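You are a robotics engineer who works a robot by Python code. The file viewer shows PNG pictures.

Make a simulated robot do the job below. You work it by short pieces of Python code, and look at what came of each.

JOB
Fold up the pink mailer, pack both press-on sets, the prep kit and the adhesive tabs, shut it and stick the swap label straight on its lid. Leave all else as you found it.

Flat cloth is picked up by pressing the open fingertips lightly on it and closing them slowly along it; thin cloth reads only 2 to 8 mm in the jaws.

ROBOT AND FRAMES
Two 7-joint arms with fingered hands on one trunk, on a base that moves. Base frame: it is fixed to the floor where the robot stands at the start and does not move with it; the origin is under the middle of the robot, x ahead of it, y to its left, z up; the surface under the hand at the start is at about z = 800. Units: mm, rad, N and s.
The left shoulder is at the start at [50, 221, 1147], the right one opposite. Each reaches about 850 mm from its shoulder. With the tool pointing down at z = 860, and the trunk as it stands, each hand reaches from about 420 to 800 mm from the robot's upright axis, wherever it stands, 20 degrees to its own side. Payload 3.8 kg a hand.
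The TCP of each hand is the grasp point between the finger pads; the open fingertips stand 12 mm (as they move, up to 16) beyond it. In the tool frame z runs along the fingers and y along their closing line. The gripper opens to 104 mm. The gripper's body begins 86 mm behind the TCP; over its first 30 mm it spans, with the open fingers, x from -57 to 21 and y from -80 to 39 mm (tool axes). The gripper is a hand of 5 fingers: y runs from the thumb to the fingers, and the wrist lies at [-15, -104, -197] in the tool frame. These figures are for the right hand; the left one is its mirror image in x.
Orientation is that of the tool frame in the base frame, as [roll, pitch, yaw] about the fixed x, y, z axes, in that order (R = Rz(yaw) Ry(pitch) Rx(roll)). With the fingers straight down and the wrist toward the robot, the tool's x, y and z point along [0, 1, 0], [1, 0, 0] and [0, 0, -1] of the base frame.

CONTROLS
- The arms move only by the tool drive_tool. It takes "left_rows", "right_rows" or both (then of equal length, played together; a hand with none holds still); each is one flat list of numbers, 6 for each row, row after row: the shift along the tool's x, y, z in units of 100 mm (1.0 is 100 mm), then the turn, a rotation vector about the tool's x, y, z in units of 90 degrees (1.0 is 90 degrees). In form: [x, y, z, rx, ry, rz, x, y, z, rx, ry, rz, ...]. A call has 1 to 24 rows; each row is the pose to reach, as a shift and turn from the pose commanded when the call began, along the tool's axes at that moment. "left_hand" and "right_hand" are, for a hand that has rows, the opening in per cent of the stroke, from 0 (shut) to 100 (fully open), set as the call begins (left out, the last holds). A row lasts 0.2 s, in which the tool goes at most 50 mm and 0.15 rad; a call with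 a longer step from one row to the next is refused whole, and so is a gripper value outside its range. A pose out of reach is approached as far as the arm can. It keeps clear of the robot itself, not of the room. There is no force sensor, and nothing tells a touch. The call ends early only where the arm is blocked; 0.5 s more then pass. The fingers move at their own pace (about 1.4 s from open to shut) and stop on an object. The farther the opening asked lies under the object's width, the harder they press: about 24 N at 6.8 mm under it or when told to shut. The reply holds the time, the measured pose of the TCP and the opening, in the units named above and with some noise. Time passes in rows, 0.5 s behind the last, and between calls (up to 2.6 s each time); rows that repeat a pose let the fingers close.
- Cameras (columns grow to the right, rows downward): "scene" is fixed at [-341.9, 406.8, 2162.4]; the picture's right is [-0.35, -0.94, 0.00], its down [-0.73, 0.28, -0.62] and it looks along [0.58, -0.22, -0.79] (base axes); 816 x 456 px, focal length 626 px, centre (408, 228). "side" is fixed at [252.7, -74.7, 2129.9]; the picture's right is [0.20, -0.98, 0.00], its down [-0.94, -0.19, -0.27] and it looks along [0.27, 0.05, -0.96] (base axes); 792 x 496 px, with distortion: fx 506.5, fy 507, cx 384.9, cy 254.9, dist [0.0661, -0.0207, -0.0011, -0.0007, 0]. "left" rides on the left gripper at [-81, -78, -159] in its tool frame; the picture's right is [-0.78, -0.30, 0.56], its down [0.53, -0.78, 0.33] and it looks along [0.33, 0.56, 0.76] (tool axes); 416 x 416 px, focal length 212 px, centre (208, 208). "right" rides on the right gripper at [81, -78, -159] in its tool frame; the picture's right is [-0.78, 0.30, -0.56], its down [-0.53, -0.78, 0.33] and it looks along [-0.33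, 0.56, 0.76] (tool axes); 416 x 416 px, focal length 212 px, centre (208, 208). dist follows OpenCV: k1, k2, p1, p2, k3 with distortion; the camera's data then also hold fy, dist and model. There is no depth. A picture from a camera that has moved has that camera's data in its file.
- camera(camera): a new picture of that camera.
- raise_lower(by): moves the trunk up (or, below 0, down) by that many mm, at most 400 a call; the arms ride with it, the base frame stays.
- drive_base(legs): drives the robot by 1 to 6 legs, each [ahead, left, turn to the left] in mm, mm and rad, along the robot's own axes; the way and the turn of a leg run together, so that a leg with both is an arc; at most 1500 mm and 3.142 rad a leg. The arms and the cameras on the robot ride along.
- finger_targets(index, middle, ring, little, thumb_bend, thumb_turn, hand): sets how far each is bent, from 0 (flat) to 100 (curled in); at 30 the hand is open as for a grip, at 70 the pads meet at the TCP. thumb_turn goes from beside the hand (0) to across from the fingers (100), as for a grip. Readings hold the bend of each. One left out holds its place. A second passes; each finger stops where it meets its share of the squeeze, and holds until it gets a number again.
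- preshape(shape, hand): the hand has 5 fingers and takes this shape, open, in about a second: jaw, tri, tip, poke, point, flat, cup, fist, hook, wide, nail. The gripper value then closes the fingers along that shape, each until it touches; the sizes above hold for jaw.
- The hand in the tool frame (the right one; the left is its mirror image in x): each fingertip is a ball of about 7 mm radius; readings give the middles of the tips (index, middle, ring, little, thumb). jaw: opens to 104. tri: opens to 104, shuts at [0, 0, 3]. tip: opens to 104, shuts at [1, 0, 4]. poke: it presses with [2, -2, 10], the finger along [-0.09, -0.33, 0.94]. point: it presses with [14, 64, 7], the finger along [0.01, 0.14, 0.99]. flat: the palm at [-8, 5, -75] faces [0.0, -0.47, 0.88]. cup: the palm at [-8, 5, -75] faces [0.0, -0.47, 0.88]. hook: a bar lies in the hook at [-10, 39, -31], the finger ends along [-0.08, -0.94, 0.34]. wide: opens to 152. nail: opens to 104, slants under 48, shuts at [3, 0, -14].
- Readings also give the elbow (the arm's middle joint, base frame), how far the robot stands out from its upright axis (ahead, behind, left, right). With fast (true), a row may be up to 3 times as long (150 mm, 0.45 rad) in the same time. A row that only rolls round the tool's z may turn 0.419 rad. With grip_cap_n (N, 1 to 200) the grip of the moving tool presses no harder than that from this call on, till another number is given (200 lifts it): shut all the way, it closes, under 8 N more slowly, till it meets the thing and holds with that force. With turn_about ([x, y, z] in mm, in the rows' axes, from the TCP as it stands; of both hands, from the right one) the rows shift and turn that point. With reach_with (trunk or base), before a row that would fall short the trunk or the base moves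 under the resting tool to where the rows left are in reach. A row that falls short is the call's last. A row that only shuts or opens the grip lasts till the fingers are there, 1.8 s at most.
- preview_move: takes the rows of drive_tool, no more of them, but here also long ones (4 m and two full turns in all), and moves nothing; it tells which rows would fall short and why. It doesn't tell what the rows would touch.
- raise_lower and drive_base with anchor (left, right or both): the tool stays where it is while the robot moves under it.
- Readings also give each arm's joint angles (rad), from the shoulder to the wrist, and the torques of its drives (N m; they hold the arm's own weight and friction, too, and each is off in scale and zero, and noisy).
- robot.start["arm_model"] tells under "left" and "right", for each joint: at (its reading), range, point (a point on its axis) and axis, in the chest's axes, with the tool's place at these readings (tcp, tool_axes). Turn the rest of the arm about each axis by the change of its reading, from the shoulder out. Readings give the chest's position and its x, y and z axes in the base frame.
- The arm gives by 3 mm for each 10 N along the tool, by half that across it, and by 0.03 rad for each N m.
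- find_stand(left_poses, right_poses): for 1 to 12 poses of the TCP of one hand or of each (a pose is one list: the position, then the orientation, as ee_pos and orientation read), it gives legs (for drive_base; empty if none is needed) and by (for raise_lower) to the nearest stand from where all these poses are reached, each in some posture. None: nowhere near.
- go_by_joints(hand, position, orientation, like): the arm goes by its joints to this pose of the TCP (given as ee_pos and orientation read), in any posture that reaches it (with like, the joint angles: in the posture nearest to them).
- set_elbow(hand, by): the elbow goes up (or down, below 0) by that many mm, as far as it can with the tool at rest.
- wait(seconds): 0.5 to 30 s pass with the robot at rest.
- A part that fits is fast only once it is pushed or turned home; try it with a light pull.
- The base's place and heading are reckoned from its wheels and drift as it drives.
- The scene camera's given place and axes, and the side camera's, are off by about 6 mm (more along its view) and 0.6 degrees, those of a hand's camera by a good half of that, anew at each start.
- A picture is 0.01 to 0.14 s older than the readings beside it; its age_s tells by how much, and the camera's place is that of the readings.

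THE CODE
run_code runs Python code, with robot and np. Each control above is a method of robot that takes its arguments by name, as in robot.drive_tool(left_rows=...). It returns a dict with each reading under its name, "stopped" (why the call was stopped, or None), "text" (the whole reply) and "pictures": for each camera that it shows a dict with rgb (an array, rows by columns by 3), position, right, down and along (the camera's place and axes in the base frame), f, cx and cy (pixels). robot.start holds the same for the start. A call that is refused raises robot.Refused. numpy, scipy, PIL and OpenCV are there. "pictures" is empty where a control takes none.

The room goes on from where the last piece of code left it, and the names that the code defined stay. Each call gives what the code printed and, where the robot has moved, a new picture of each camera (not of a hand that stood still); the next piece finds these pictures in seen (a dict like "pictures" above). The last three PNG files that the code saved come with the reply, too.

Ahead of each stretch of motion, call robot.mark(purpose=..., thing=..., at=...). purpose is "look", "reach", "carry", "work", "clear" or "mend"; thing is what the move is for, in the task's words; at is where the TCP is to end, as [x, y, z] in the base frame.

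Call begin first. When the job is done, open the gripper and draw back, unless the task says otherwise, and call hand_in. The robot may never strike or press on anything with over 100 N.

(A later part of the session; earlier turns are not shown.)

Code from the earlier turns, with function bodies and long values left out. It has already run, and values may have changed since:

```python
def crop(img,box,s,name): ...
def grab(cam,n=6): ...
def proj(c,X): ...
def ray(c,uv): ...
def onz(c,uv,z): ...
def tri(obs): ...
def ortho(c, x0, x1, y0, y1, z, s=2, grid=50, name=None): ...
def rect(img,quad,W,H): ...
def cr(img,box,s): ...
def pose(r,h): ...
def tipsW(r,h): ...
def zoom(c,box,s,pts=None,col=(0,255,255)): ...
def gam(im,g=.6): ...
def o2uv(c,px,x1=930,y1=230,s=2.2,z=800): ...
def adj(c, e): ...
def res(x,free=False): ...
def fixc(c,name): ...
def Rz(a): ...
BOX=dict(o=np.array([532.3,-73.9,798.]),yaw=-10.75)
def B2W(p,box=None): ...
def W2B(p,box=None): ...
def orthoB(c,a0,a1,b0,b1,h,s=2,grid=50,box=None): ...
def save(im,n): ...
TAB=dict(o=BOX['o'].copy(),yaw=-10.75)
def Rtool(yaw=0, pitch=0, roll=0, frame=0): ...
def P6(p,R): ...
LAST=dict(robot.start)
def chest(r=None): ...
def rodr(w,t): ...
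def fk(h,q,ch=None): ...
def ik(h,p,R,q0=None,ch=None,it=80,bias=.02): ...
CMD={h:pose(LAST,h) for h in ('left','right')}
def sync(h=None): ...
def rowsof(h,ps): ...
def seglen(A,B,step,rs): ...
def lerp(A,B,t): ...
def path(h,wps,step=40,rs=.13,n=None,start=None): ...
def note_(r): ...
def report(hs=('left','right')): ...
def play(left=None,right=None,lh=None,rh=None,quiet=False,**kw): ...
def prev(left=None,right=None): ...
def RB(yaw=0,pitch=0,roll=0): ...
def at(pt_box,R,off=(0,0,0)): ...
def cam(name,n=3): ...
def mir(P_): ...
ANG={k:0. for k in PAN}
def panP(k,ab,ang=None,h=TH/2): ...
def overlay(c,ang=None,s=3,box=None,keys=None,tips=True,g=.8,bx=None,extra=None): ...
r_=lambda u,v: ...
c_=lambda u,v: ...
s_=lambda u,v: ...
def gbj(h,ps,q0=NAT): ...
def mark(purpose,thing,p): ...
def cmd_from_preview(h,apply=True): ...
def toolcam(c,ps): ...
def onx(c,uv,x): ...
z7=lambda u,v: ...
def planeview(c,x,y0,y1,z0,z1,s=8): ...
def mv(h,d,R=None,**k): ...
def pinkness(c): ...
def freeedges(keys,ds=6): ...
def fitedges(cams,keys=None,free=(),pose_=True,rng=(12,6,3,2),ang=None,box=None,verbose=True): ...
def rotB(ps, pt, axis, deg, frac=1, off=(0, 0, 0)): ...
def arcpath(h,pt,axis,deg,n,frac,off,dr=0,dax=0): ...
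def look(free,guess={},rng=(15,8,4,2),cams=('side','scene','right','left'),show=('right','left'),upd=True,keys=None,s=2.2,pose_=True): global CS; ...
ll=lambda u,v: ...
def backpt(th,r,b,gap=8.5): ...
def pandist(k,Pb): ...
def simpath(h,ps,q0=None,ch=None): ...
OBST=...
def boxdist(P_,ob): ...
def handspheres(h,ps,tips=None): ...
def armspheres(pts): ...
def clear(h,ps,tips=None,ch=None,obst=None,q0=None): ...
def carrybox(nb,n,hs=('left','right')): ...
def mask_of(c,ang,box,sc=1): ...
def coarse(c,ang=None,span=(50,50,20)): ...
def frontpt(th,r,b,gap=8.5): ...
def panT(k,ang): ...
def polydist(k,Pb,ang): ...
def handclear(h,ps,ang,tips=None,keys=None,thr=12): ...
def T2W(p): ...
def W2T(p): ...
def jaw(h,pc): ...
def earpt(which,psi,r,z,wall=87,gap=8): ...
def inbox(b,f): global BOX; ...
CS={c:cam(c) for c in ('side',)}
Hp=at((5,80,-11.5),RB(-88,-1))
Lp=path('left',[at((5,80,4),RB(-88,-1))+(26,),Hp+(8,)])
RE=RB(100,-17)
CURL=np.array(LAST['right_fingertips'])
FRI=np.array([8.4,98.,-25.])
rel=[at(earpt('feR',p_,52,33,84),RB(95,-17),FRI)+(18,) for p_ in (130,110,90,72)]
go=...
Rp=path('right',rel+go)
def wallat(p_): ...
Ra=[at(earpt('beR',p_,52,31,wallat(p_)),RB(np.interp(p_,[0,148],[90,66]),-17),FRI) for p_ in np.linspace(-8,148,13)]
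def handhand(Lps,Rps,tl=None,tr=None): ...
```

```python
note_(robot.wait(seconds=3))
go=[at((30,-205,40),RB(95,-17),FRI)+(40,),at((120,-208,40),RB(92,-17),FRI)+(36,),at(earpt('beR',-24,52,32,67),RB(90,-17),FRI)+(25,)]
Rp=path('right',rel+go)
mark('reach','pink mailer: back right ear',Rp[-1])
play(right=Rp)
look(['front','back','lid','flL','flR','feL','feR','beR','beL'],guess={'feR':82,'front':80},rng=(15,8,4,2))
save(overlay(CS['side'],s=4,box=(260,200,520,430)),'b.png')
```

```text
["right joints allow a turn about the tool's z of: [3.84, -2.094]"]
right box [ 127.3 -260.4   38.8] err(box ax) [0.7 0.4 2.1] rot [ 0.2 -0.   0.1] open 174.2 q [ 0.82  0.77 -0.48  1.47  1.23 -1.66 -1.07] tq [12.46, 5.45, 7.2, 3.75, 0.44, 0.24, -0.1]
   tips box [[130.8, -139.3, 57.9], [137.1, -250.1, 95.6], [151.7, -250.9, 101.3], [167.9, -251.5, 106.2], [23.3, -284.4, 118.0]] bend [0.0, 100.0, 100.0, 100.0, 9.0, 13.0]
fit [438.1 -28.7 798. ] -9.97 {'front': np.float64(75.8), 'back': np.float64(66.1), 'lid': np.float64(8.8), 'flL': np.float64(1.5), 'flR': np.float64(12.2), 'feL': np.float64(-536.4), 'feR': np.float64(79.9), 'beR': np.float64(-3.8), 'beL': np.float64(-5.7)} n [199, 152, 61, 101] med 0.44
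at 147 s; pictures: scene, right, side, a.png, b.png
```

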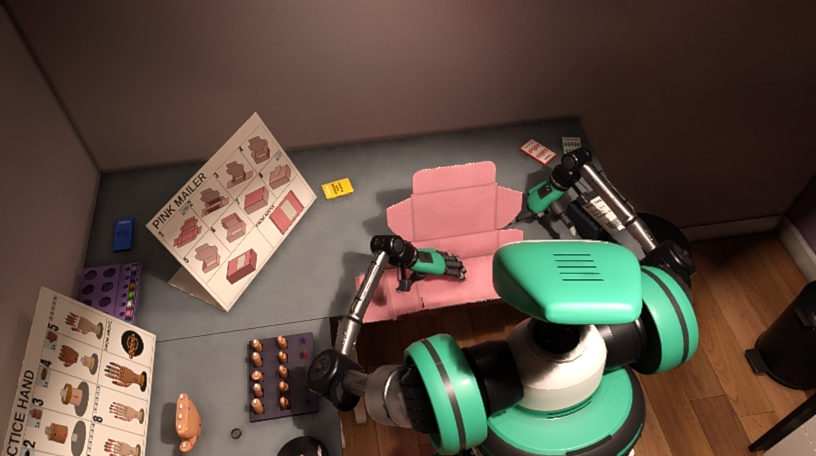

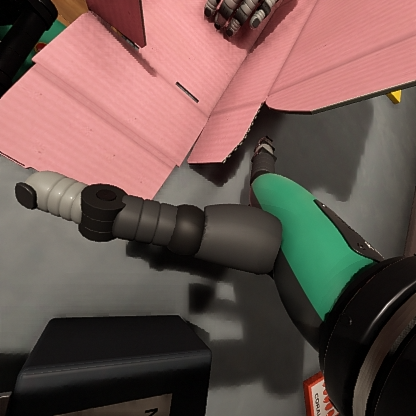

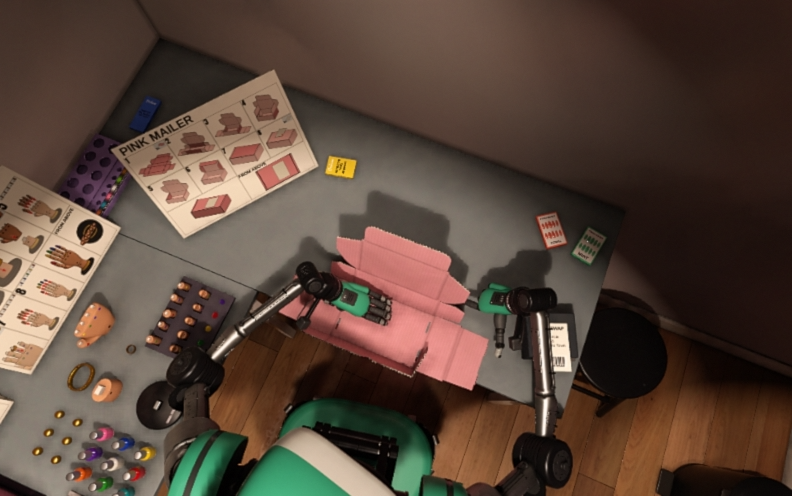

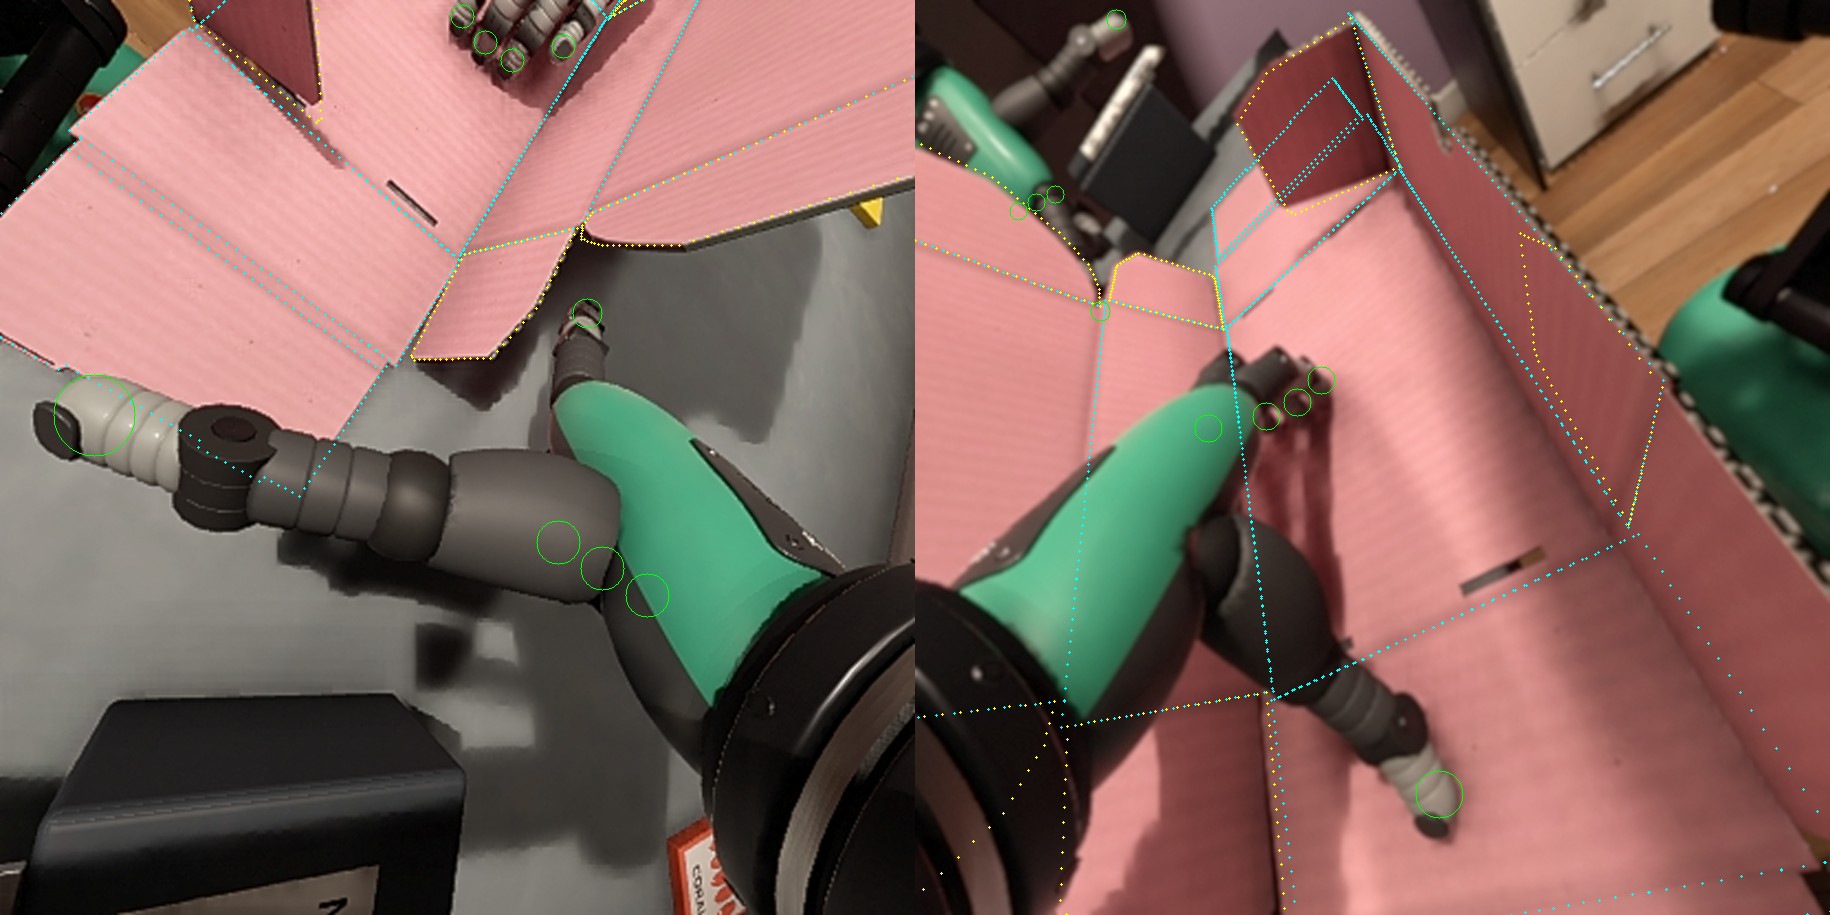

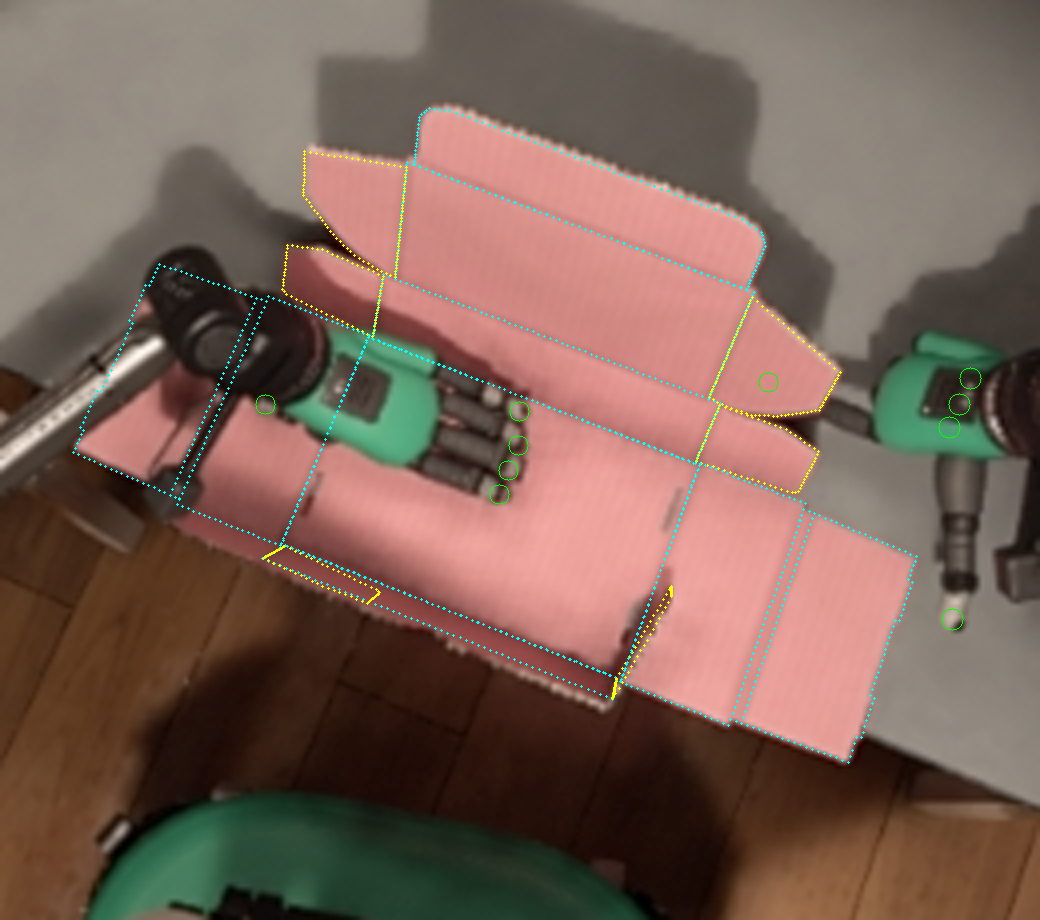

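```python
ANG['feL']=0; ANG['front']=70
print(LAST['right_fingertips'],LAST['right_bend'],LAST['right_shape'])
r=robot.preview_move(right_rows=[0,0,0,0,0,0]); print(r['text']); print({k:v for k,v in r.items() if 'finger' in k})
nb,na=fitedges(list(CS.values()),free=['front','feR'],rng=(8,4,2),pose_=False)
save(zoom(CS['right'],(180,100,330,250),6),'a.png'); save(zoom(CS['side'],(430,260,560,380),7),'b.png')
```

```text
[[-3.6, 110.4, -53.3], [-9.8, -6.6, -57.3], [-24.4, -9.0, -62.6], [-40.6, -11.1, -67.1], [104.1, -45.8, -68.9]] [0.0, 100.0, 100.0, 100.0, 9.0, 13.0] fingers
every row is in reach
right fingertips at the last pose, as now bent (base frame): [[540.0, -188.0, 853.0], [527.0, -299.0, 892.0], [542.0, -302.0, 897.0], [558.0, -306.0, 902.0], [409.0, -311.0, 914.0]]
{'right fingertips at the last pose, as now bent (base frame)': [[540.0, -188.0, 853.0], [527.0, -299.0, 892.0], [542.0, -302.0, 897.0], [558.0, -306.0, 902.0], [409.0, -311.0, 914.0]]}
fit [438.1 -28.7 798. ] -9.97 {'front': np.float64(75.9), 'feR': np.float64(79.9)} n [200, 153, 60, 99] med 0.42
at 147 s; pictures: scene, side, a.png, b.png
```

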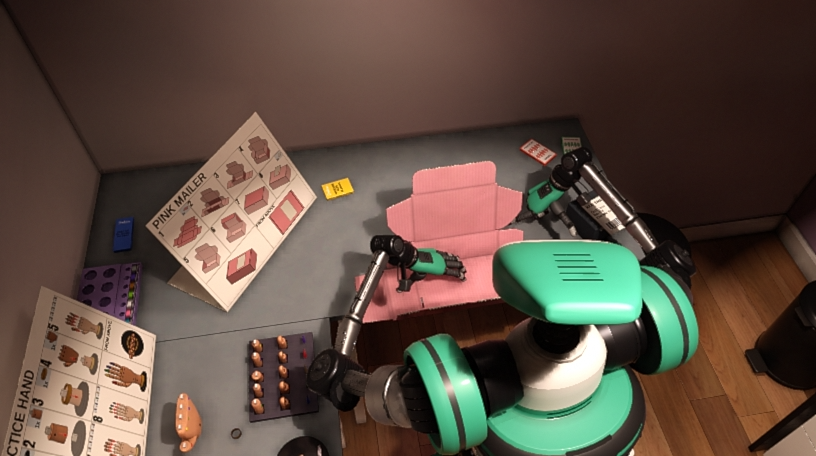

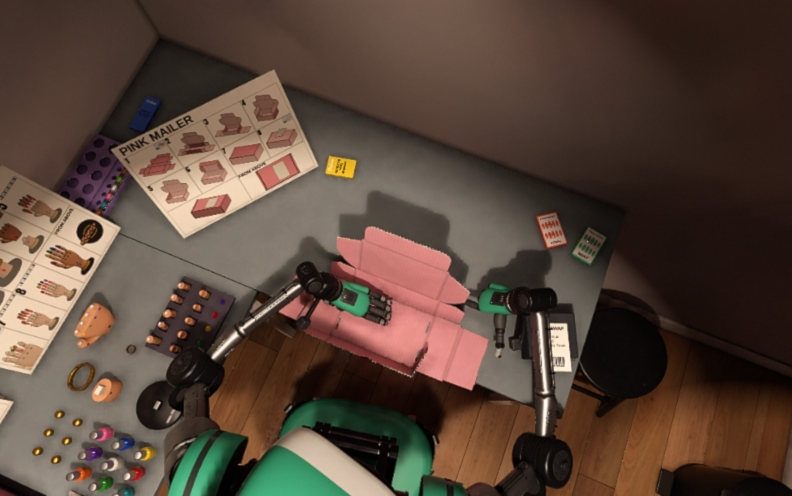

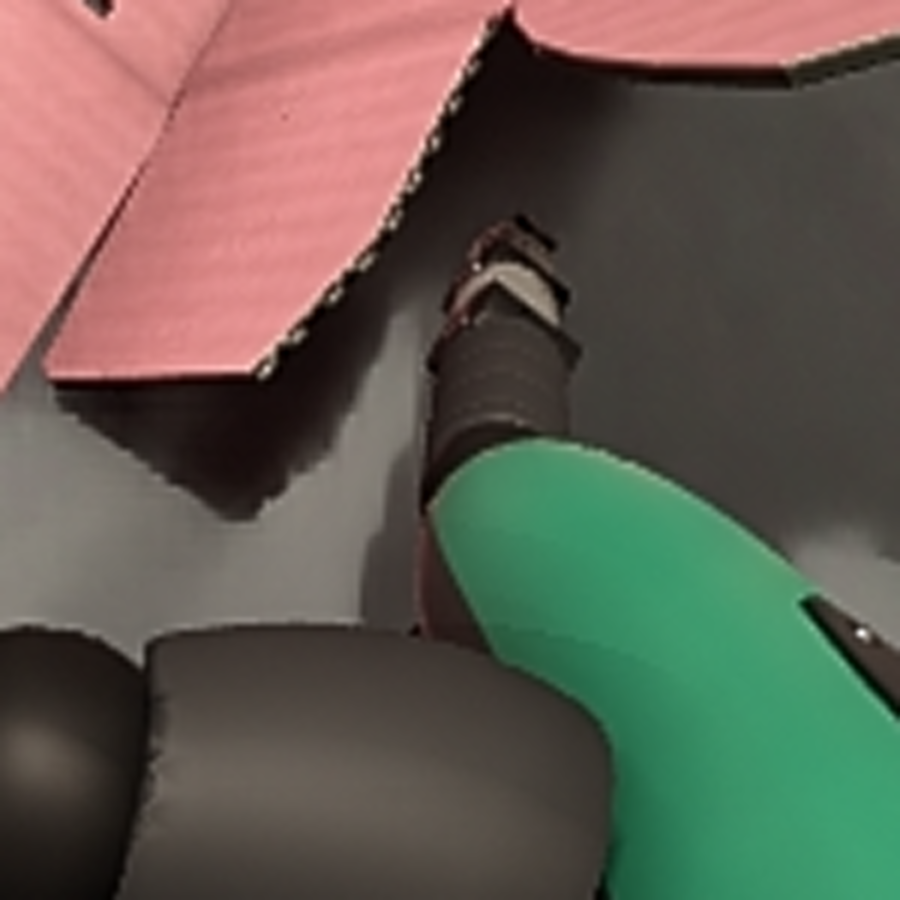

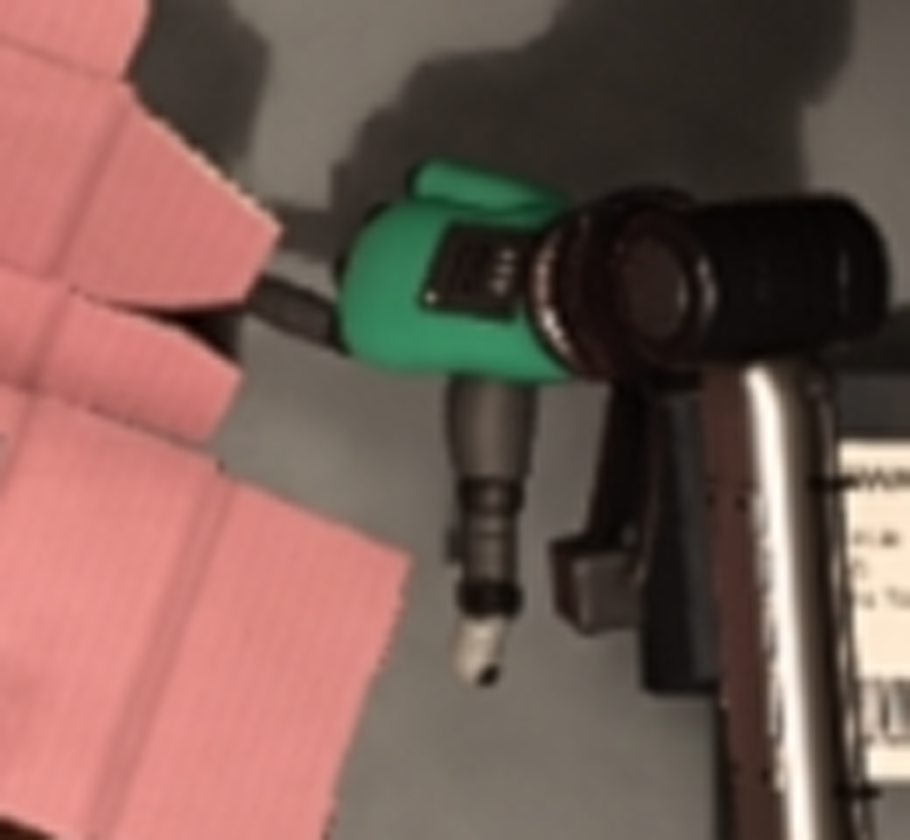

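```python
note_(robot.finger_targets(index=12,hand='right')); print(LAST['right_fingertips'],LAST['right_bend'])
note_(robot.wait(seconds=0.5)); print(LAST['right_fingertips'],LAST['right_bend']); report()
```

```text
[[10.1, 88.9, -16.2], [-9.8, -6.6, -57.3], [-24.4, -9.0, -62.6], [-40.6, -11.1, -67.1], [104.1, -45.8, -68.9]] [8.0, 100.0, 100.0, 100.0, 9.0, 13.0]
[[9.7, 84.5, -11.8], [-9.8, -6.6, -57.3], [-24.4, -9.0, -62.6], [-40.6, -11.1, -67.1], [104.1, -45.8, -68.9]] [11.0, 100.0, 100.0, 100.0, 9.0, 13.0]
left box [ 9.2 79.3 -2.9] err(box ax) [ 1.3 -0.7  8.6] rot [-2.1 -0.5  0.3] open 152.1 q [ 0.83  0.55 -0.84  1.62  1.4  -1.34 -1.  ] tq [5.27, 4.49, -1.98, 1.83, -1.44, -1.44, 0.14]
   tips box [[6.1, -3.4, 12.3], [22.9, -2.6, 11.3], [40.1, -2.8, 16.0], [57.8, 3.3, 37.3], [5.6, 163.1, 10.9]] bend [14.0, 16.0, 13.0, 0.0, 0.0, 100.0]
right box [ 125.3 -260.8   38.7] err(box ax) [0.7 0.3 2. ] rot [ 0.2 -0.   0.1] open 154.6 q [ 0.82  0.77 -0.48  1.47  1.23 -1.66 -1.07] tq [12.0, 5.35, 7.33, 3.97, 0.49, 0.14, -0.06]
   tips box [[116.0, -176.4, 25.5], [135.2, -250.5, 95.5], [149.8, -251.4, 101.2], [166.0, -252.2, 106.1], [21.1, -284.2, 117.9]] bend [11.0, 100.0, 100.0, 100.0, 9.0, 13.0]
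at 149 s; pictures: scene, right, side
```

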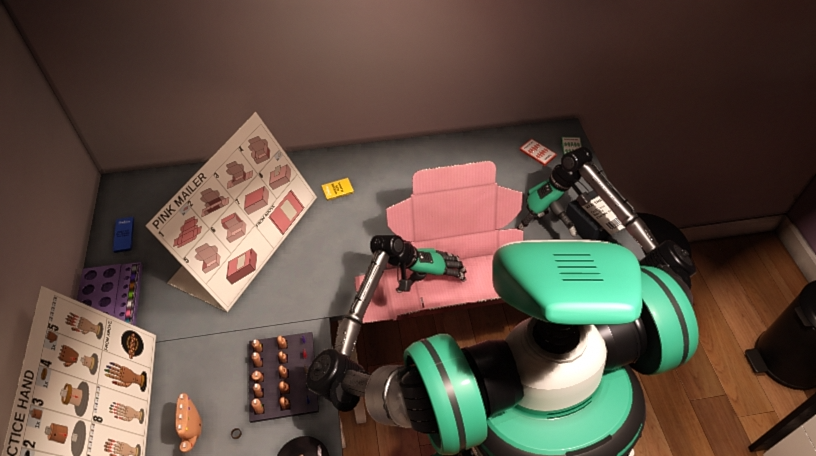

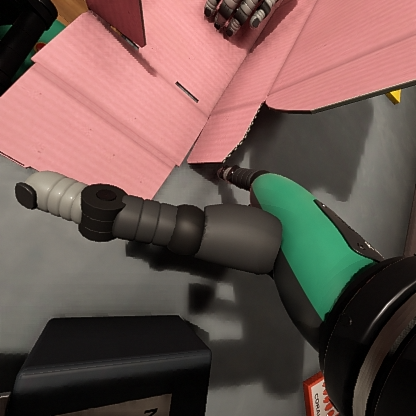

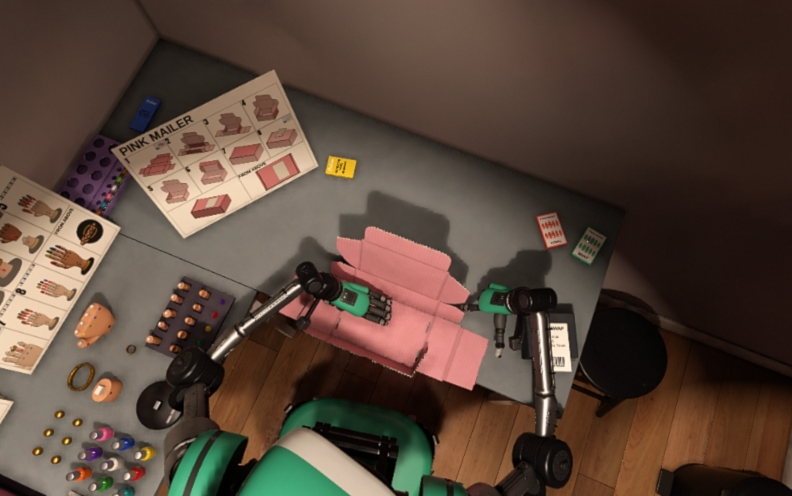

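```python
FRI=np.array([9.5,83.5,-11.])
def wallat(p_): return np.interp(p_,[-10,15,40,148],[67,80,88,87])
ps_=np.linspace(-10,146,13)
Ra=[at(earpt('beR',p_,52,np.interp(p_,[0,50,146],[34,30,19]),wallat(p_)),RB(np.interp(p_,[0,148],[90,66]),-15),FRI) for p_ in ps_]
Ra=path('right',Ra[:1],step=14)+Ra[1:]
for P_,p_ in zip(Ra[-13:],ps_): print(round(p_),handclear('right',P_,{**ANG,'beR':p_,'back':wallat(p_)},thr=10))
mark('work','pink mailer: fold the back right ear in',Ra[-1])
play(right=Ra); print(LAST['right_fingertips'][0])
look(['back','lid','flL','flR','feR','beR','beL'],guess={'beR':143,'back':80},rng=(25,12,6,3,2))
save(overlay(CS['side'],s=4,box=(260,200,520,430)),'b.png')
```

```text
-10 {'beR': (-9.4, 19)}
3 {'beR': (-6.5, 19)}
16 {'beR': (-3.3, 19)}
29 {'beR': (-1.7, 18)}
42 {'beR': (-1.9, 18)}
55 {'beR': (-2.0, 18)}
68 {'beR': (-2.1, 18)}
81 {'beR': (-2.2, 18), 'flR': (9.2, 8)}
94 {'beR': (-2.2, 18), 'flR': (0.9, 8)}
107 {'beR': (-2.2, 18), 'flR': (-5.6, 8)}
120 {'beR': (-2.1, 18), 'flR': (-10.7, 8)}
133 {'beR': (-2.0, 18), 'flR': (-13.4, 8)}
146 {'base': (9.7, 18), 'back': (2.0, 8), 'lid': (3.7, 8), 'beR': (-1.9, 18), 'flR': (-15.2, 9)}
["right joints allow a turn about the tool's z of: [1.396, -2.967]"]
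right box [  14.4 -159.5   28.7] err(box ax) [-0.1 -2.4 -1.3] rot [ 0.6 -0.2 -0.5] open 151.3 q [ 0.5   0.79 -0.45  2.05  1.03 -1.52 -0.28] tq [9.72, 3.01, 6.1, 4.56, 0.56, 0.83, -0.2]
   tips box [[36.7, -82.9, 17.5], [26.8, -156.4, 85.8], [39.7, -163.3, 91.5], [54.1, -170.8, 96.3], [-91.5, -141.9, 107.1]] bend [14.0, 100.0, 100.0, 100.0, 9.0, 13.0]
[11.0, 79.4, -8.8]
fit [439.8 -28.3 798. ] -9.63 {'back': np.float64(71.7), 'lid': np.float64(9.1), 'flL': np.float64(0.6), 'flR': np.float64(47.9), 'feR': np.float64(78.0), 'beR': np.float64(140.8), 'beL': np.float64(-5.3)} n [194, 146, 63, 59] med 0.36
at 152 s; pictures: scene, right, side, a.png, b.png
```

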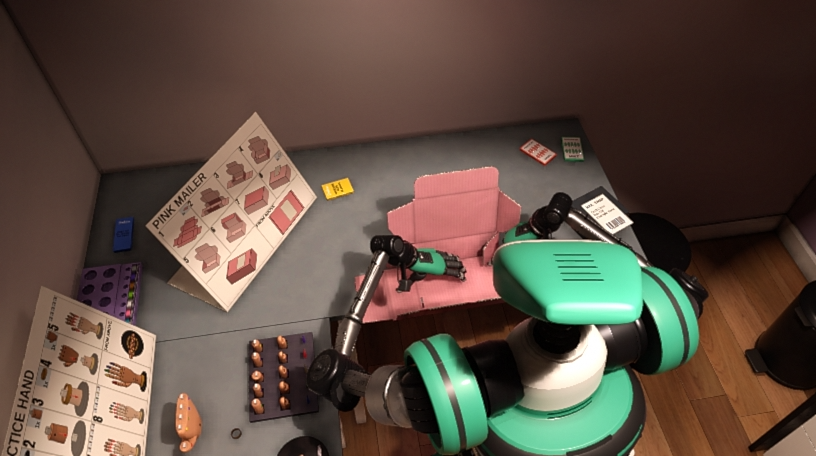

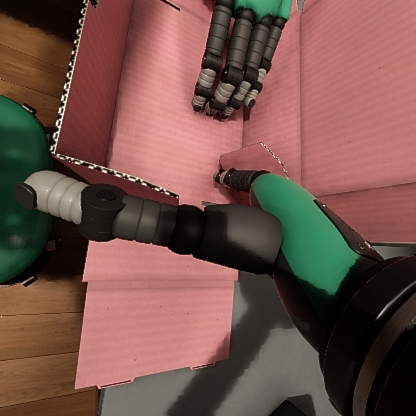

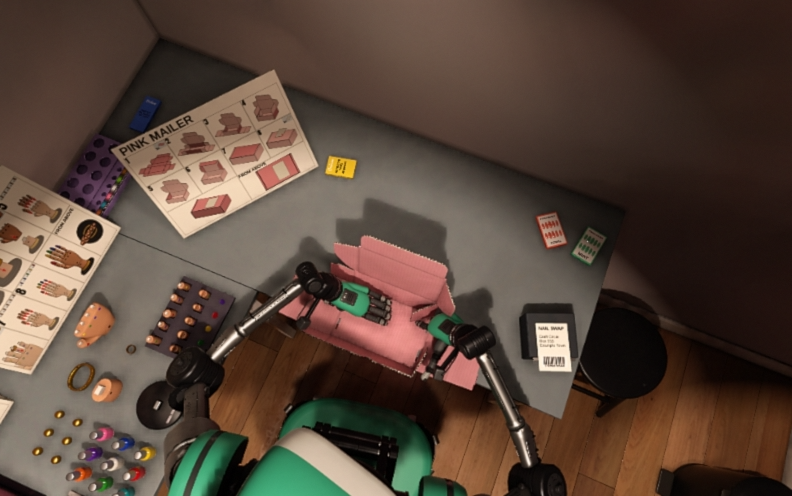

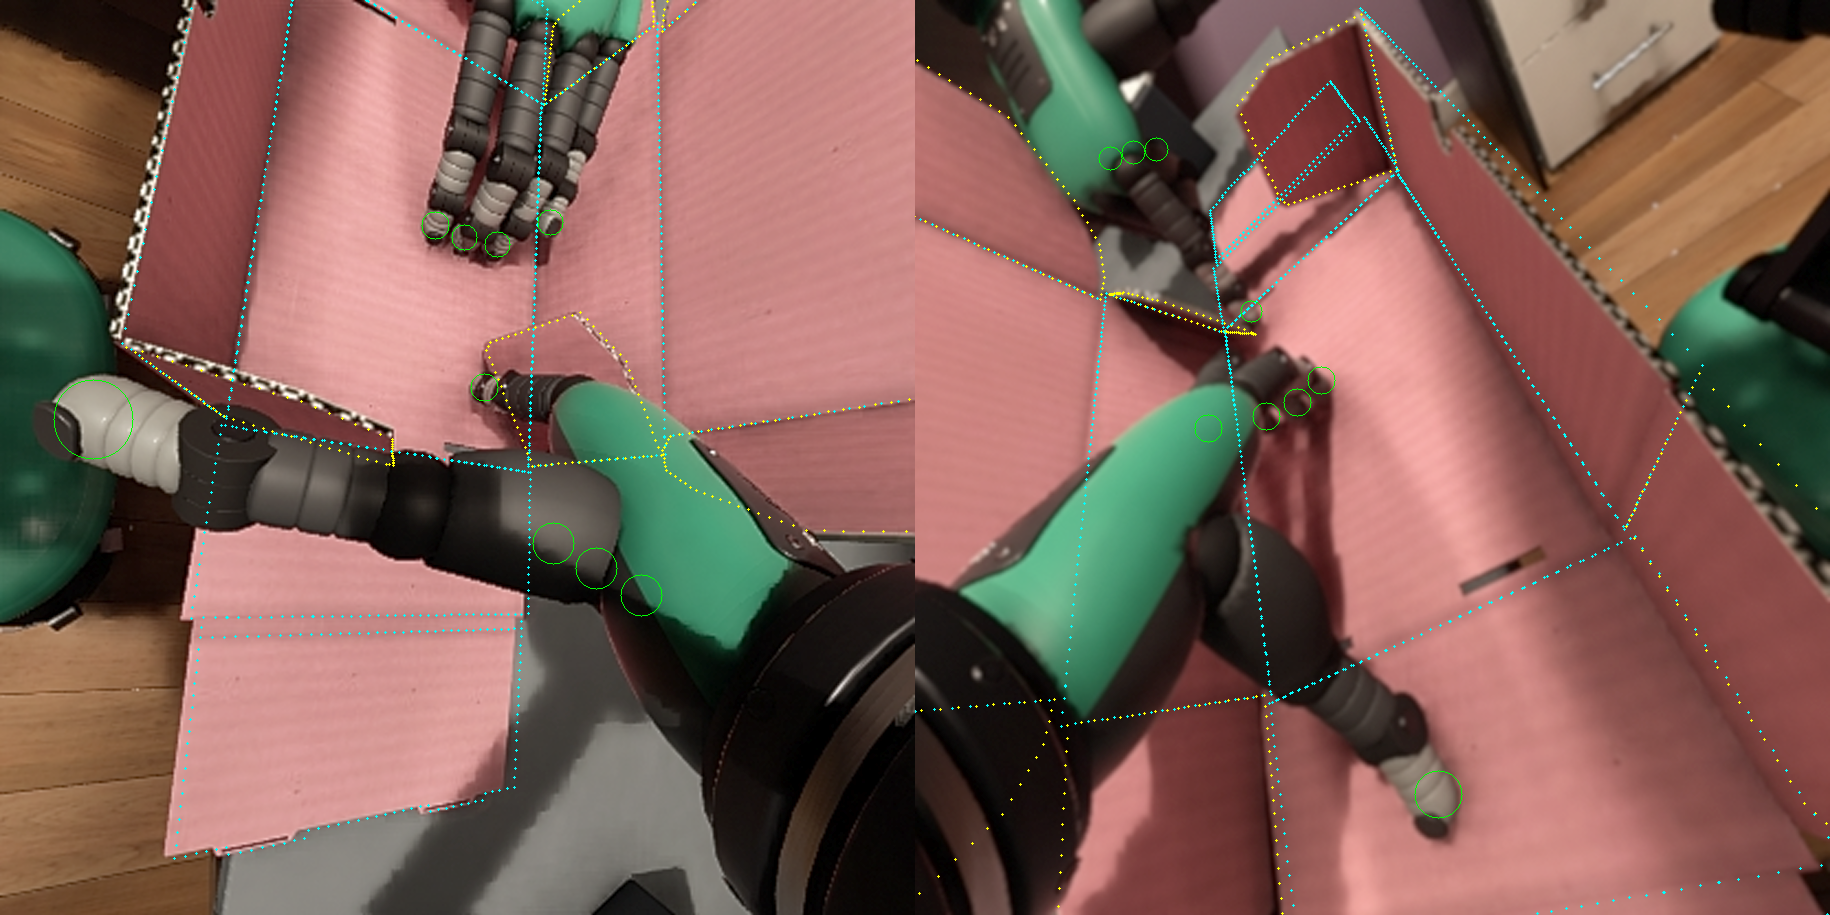

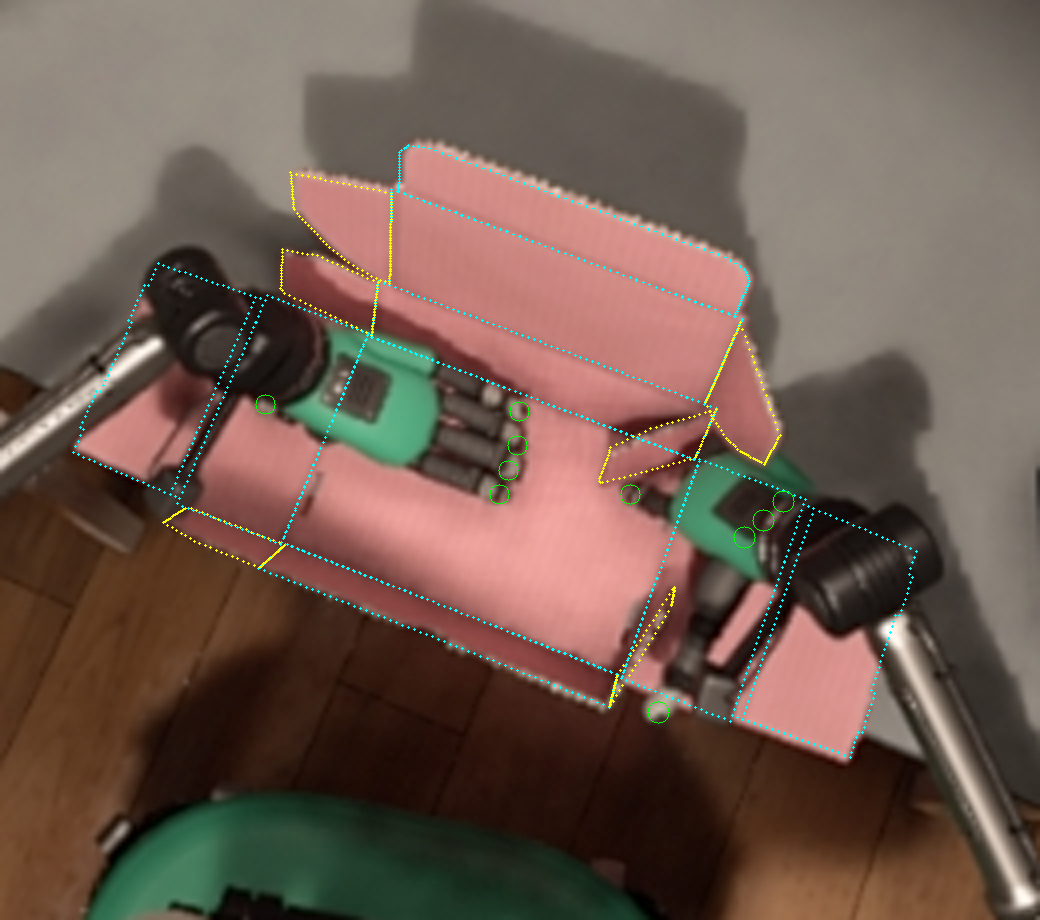

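```python
ANG['front']=73
BOX.update(o=np.array([438.6,-28.5,798.]),yaw=-10.0)
OBST['table']=(T2W([157,264,-15]),TAB['yaw'],np.array([300.,736,15]))
_hs0=handspheres
def handspheres(h,ps,tips=None):
    C,r=_hs0(h,ps,tips); tips=np.array(LAST[h+'_fingertips'] if tips is None else tips); m=np.array([1 if h=='right' else -1,1,1]); ex=[]
    for tp,pip in zip(tips[:4],([9,8,-30],[-11,9,-26],[-27,7,-31],[-43,3,-40])):
        if tp[1]<15 and tp[2]<-40: ex.append(ps[0]+ps[1]@(np.array(pip)*m))
    return (np.vstack([C]+ex),np.r_[r,[10]*len(ex)]) if ex else (C,r)
dirv=lambda t:np.array([-np.cos(np.radians(t)),np.sin(np.radians(t))]); nrm=lambda t:np.array([-np.sin(np.radians(t)),-np.cos(np.radians(t))])
def sidept(al,ph,s,gap=8):
    return np.array([0,1.])+73.5*dirv(al)+7*dirv(al+ph/2)+s*dirv(al+ph)+gap*nrm(al+ph)
def uz(side,a,q): return np.array([a,(118.5-q[0])*(1 if side=='L' else -1),q[1]])
def edgetip(al,ph,d,g): return sidept(al,ph,70.5,1)+d*np.array([np.cos(np.radians(g)),-np.sin(np.radians(g))])-8*np.array([np.sin(np.radians(g)),np.cos(np.radians(g))])
FRI=np.array([10,82.,-10.5])
rel=[at(earpt('beR',p_,52,22,80),RB(66,-15),FRI)+(18,) for p_ in (130,110,90,72)]
q0=edgetip(0,0,27,48); print(q0)
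go=[at((-25,-200,45),RB(62,-8),FRI)+(40,),at((-88,-285,18),RB(56,6),FRI)+(40,),at((-76,-284,-30),RB(54,12),FRI)+(28,),at(uz('R',-58,q0-[0,7]),RB(54,12),FRI)+(18,)]
Rp=path('right',rel+go); print(len(Rp)); o=clear('right',Rp)
A1={**ANG,'beR':80,'flR':25}
print([handclear('right',P_,A1,thr=8) for P_ in Rp[3:]])
lift=[]
for al,ph,a_,yw,pit in [(8,0,-58,56,12),(18,1,-57,62,12),(30,8,-54,70,12),(42,18,-51,78,12),(53,32,-48,85,13),(62,47,-46,88,15)]:
    q=edgetip(al,ph,27,46) if al+ph<46 else sidept(al,ph,50)
    lift.append(at(uz('R',a_,q),RB(yw,pit),FRI)); print(al,ph,q.round(1),handclear('right',lift[-1],{**A1,'outR':al,'spR':ph/2,'inR':ph/2},thr=8))
Rl=path('right',lift,step=18,rs=.1,start=Rp[-1]); print(len(Rl)); clear('right',Rl,q0=o[-1][0]); prev(right=Rp+Rl);
print('table edge in box frame',W2B(T2W([(-143,-240,0),(-143,290,0)])).round(1))
```

```text
[-138.87863223  -25.41795514]
13
right n 13 ikerr 0.0 q [-0.68  0.45  0.58  2.12  1.48 -1.08 -1.19] elbow [-121. -361.  951.] min elbow z 951 {('table', 'hand'): (-1, 12, 8)}
[{}, {}, {}, {}, {}, {}, {}, {}, {}, {}]
8 0 [-136.7   -4. ] {'inR': (2.6, 20)}
18 1 [-130.5   23. ] {'inR': (2.9, 20)}
30 8 [-112.6   59.3] {'inR': (4.4, 19)}
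42 18 [-91.   94.9] {'inR': (1.7, 18)}
53 32 [-59.1 115.3] {'inR': (1.2, 18)}
62 47 [-26.3 122.8] {'inR': (0.2, 18)}
12
right n 12 ikerr 0.0 q [-0.16  1.    0.29  2.13  1.85 -1.32 -1.05] elbow [  31. -471.  993.] min elbow z 955 {('table', 'hand'): (5, 0, 45)}
every row is in reach
table edge in box frame [[ -46.  -266.5    0. ]
 [ -39.   263.4    0. ]]
at 152 s; pictures: scene, side
```

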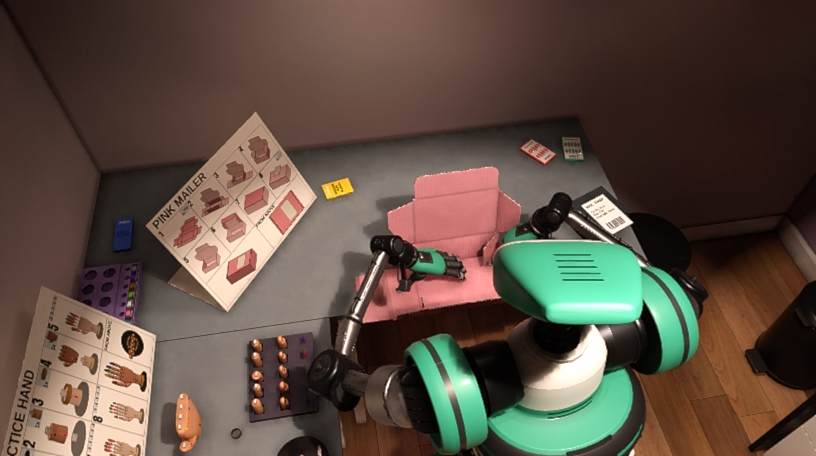

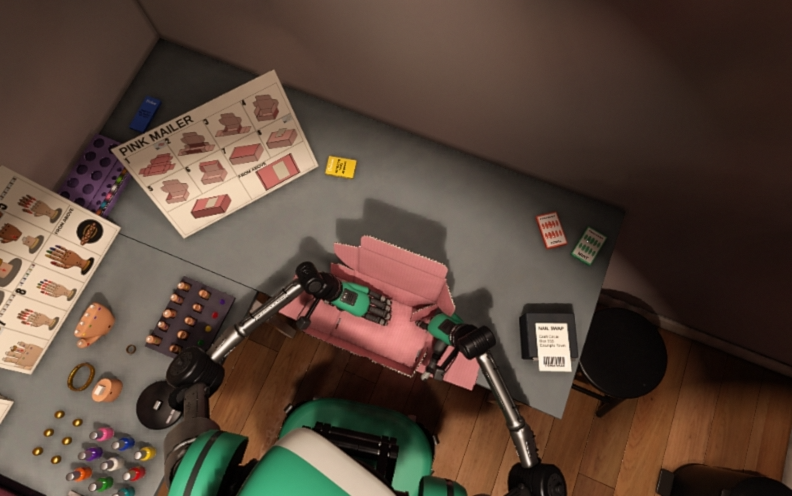

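```python
RU=RB(50,12,-15)
go=[at((-25,-200,45),RB(62,-8),FRI)+(40,),at((-92,-280,18),RB(54,6,-10),FRI)+(40,),at((-80,-280,-29),RU,FRI)+(28,),at(uz('R',-59,q0-[0,6]),RU,FRI)+(18,)]
Rp=path('right',rel+go); o=clear('right',Rp); print([handclear('right',P_,A1,thr=8) for P_ in Rp[3:]])
mark('reach','pink mailer: right side wall',Rp[-1])
note_(robot.wait(seconds=2))
play(right=Rp); print(LAST['right_fingertips'][0])
look(['back','lid','flL','flR','feR','beR','beL','outR'],guess={'beR':78,'back':72,'flR':25},rng=(20,12,6,3,2))
save(overlay(CS['side'],s=4,box=(280,220,540,450)),'b.png')
```

```text
right n 13 ikerr 0.0 q [-0.79  0.29  0.57  2.27  1.31 -0.88 -1.31] elbow [-157. -319.  960.] min elbow z 960 {('table', 'hand'): (7, 12, 18)}
[{}, {}, {}, {}, {}, {}, {}, {}, {}, {}]
["right joints allow a turn about the tool's z of: [0.698, -3.491]"]
right box [ -96.4 -328.3  -54.1] err(box ax) [-0.  -0.4  1.1] rot [0.1 0.  0.1] open 152.3 q [-0.74  0.22  0.58  2.27  1.28 -0.95 -1.34] tq [-2.62, 3.44, 4.51, 5.94, 0.84, 0.38, -0.05]
   tips box [[-60.8, -257.6, -30.7], [-111.7, -339.5, 1.2], [-104.0, -350.4, 9.5], [-94.7, -362.1, 17.5], [-222.9, -299.6, -25.0]] bend [12.0, 100.0, 100.0, 100.0, 9.0, 13.0]
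[11.5, 81.0, -10.6]
fit [441.5 -27.6 798. ] -10.04 {'back': np.float64(78.2), 'lid': np.float64(7.0), 'flL': np.float64(1.6), 'flR': np.float64(23.3), 'feR': np.float64(80.6), 'beR': np.float64(76.1), 'beL': np.float64(-3.1), 'outR': np.float64(0.4)} n [202, 150, 75, 103] med 0.34
at 157 s; pictures: scene, right, side, a.png, b.png
```

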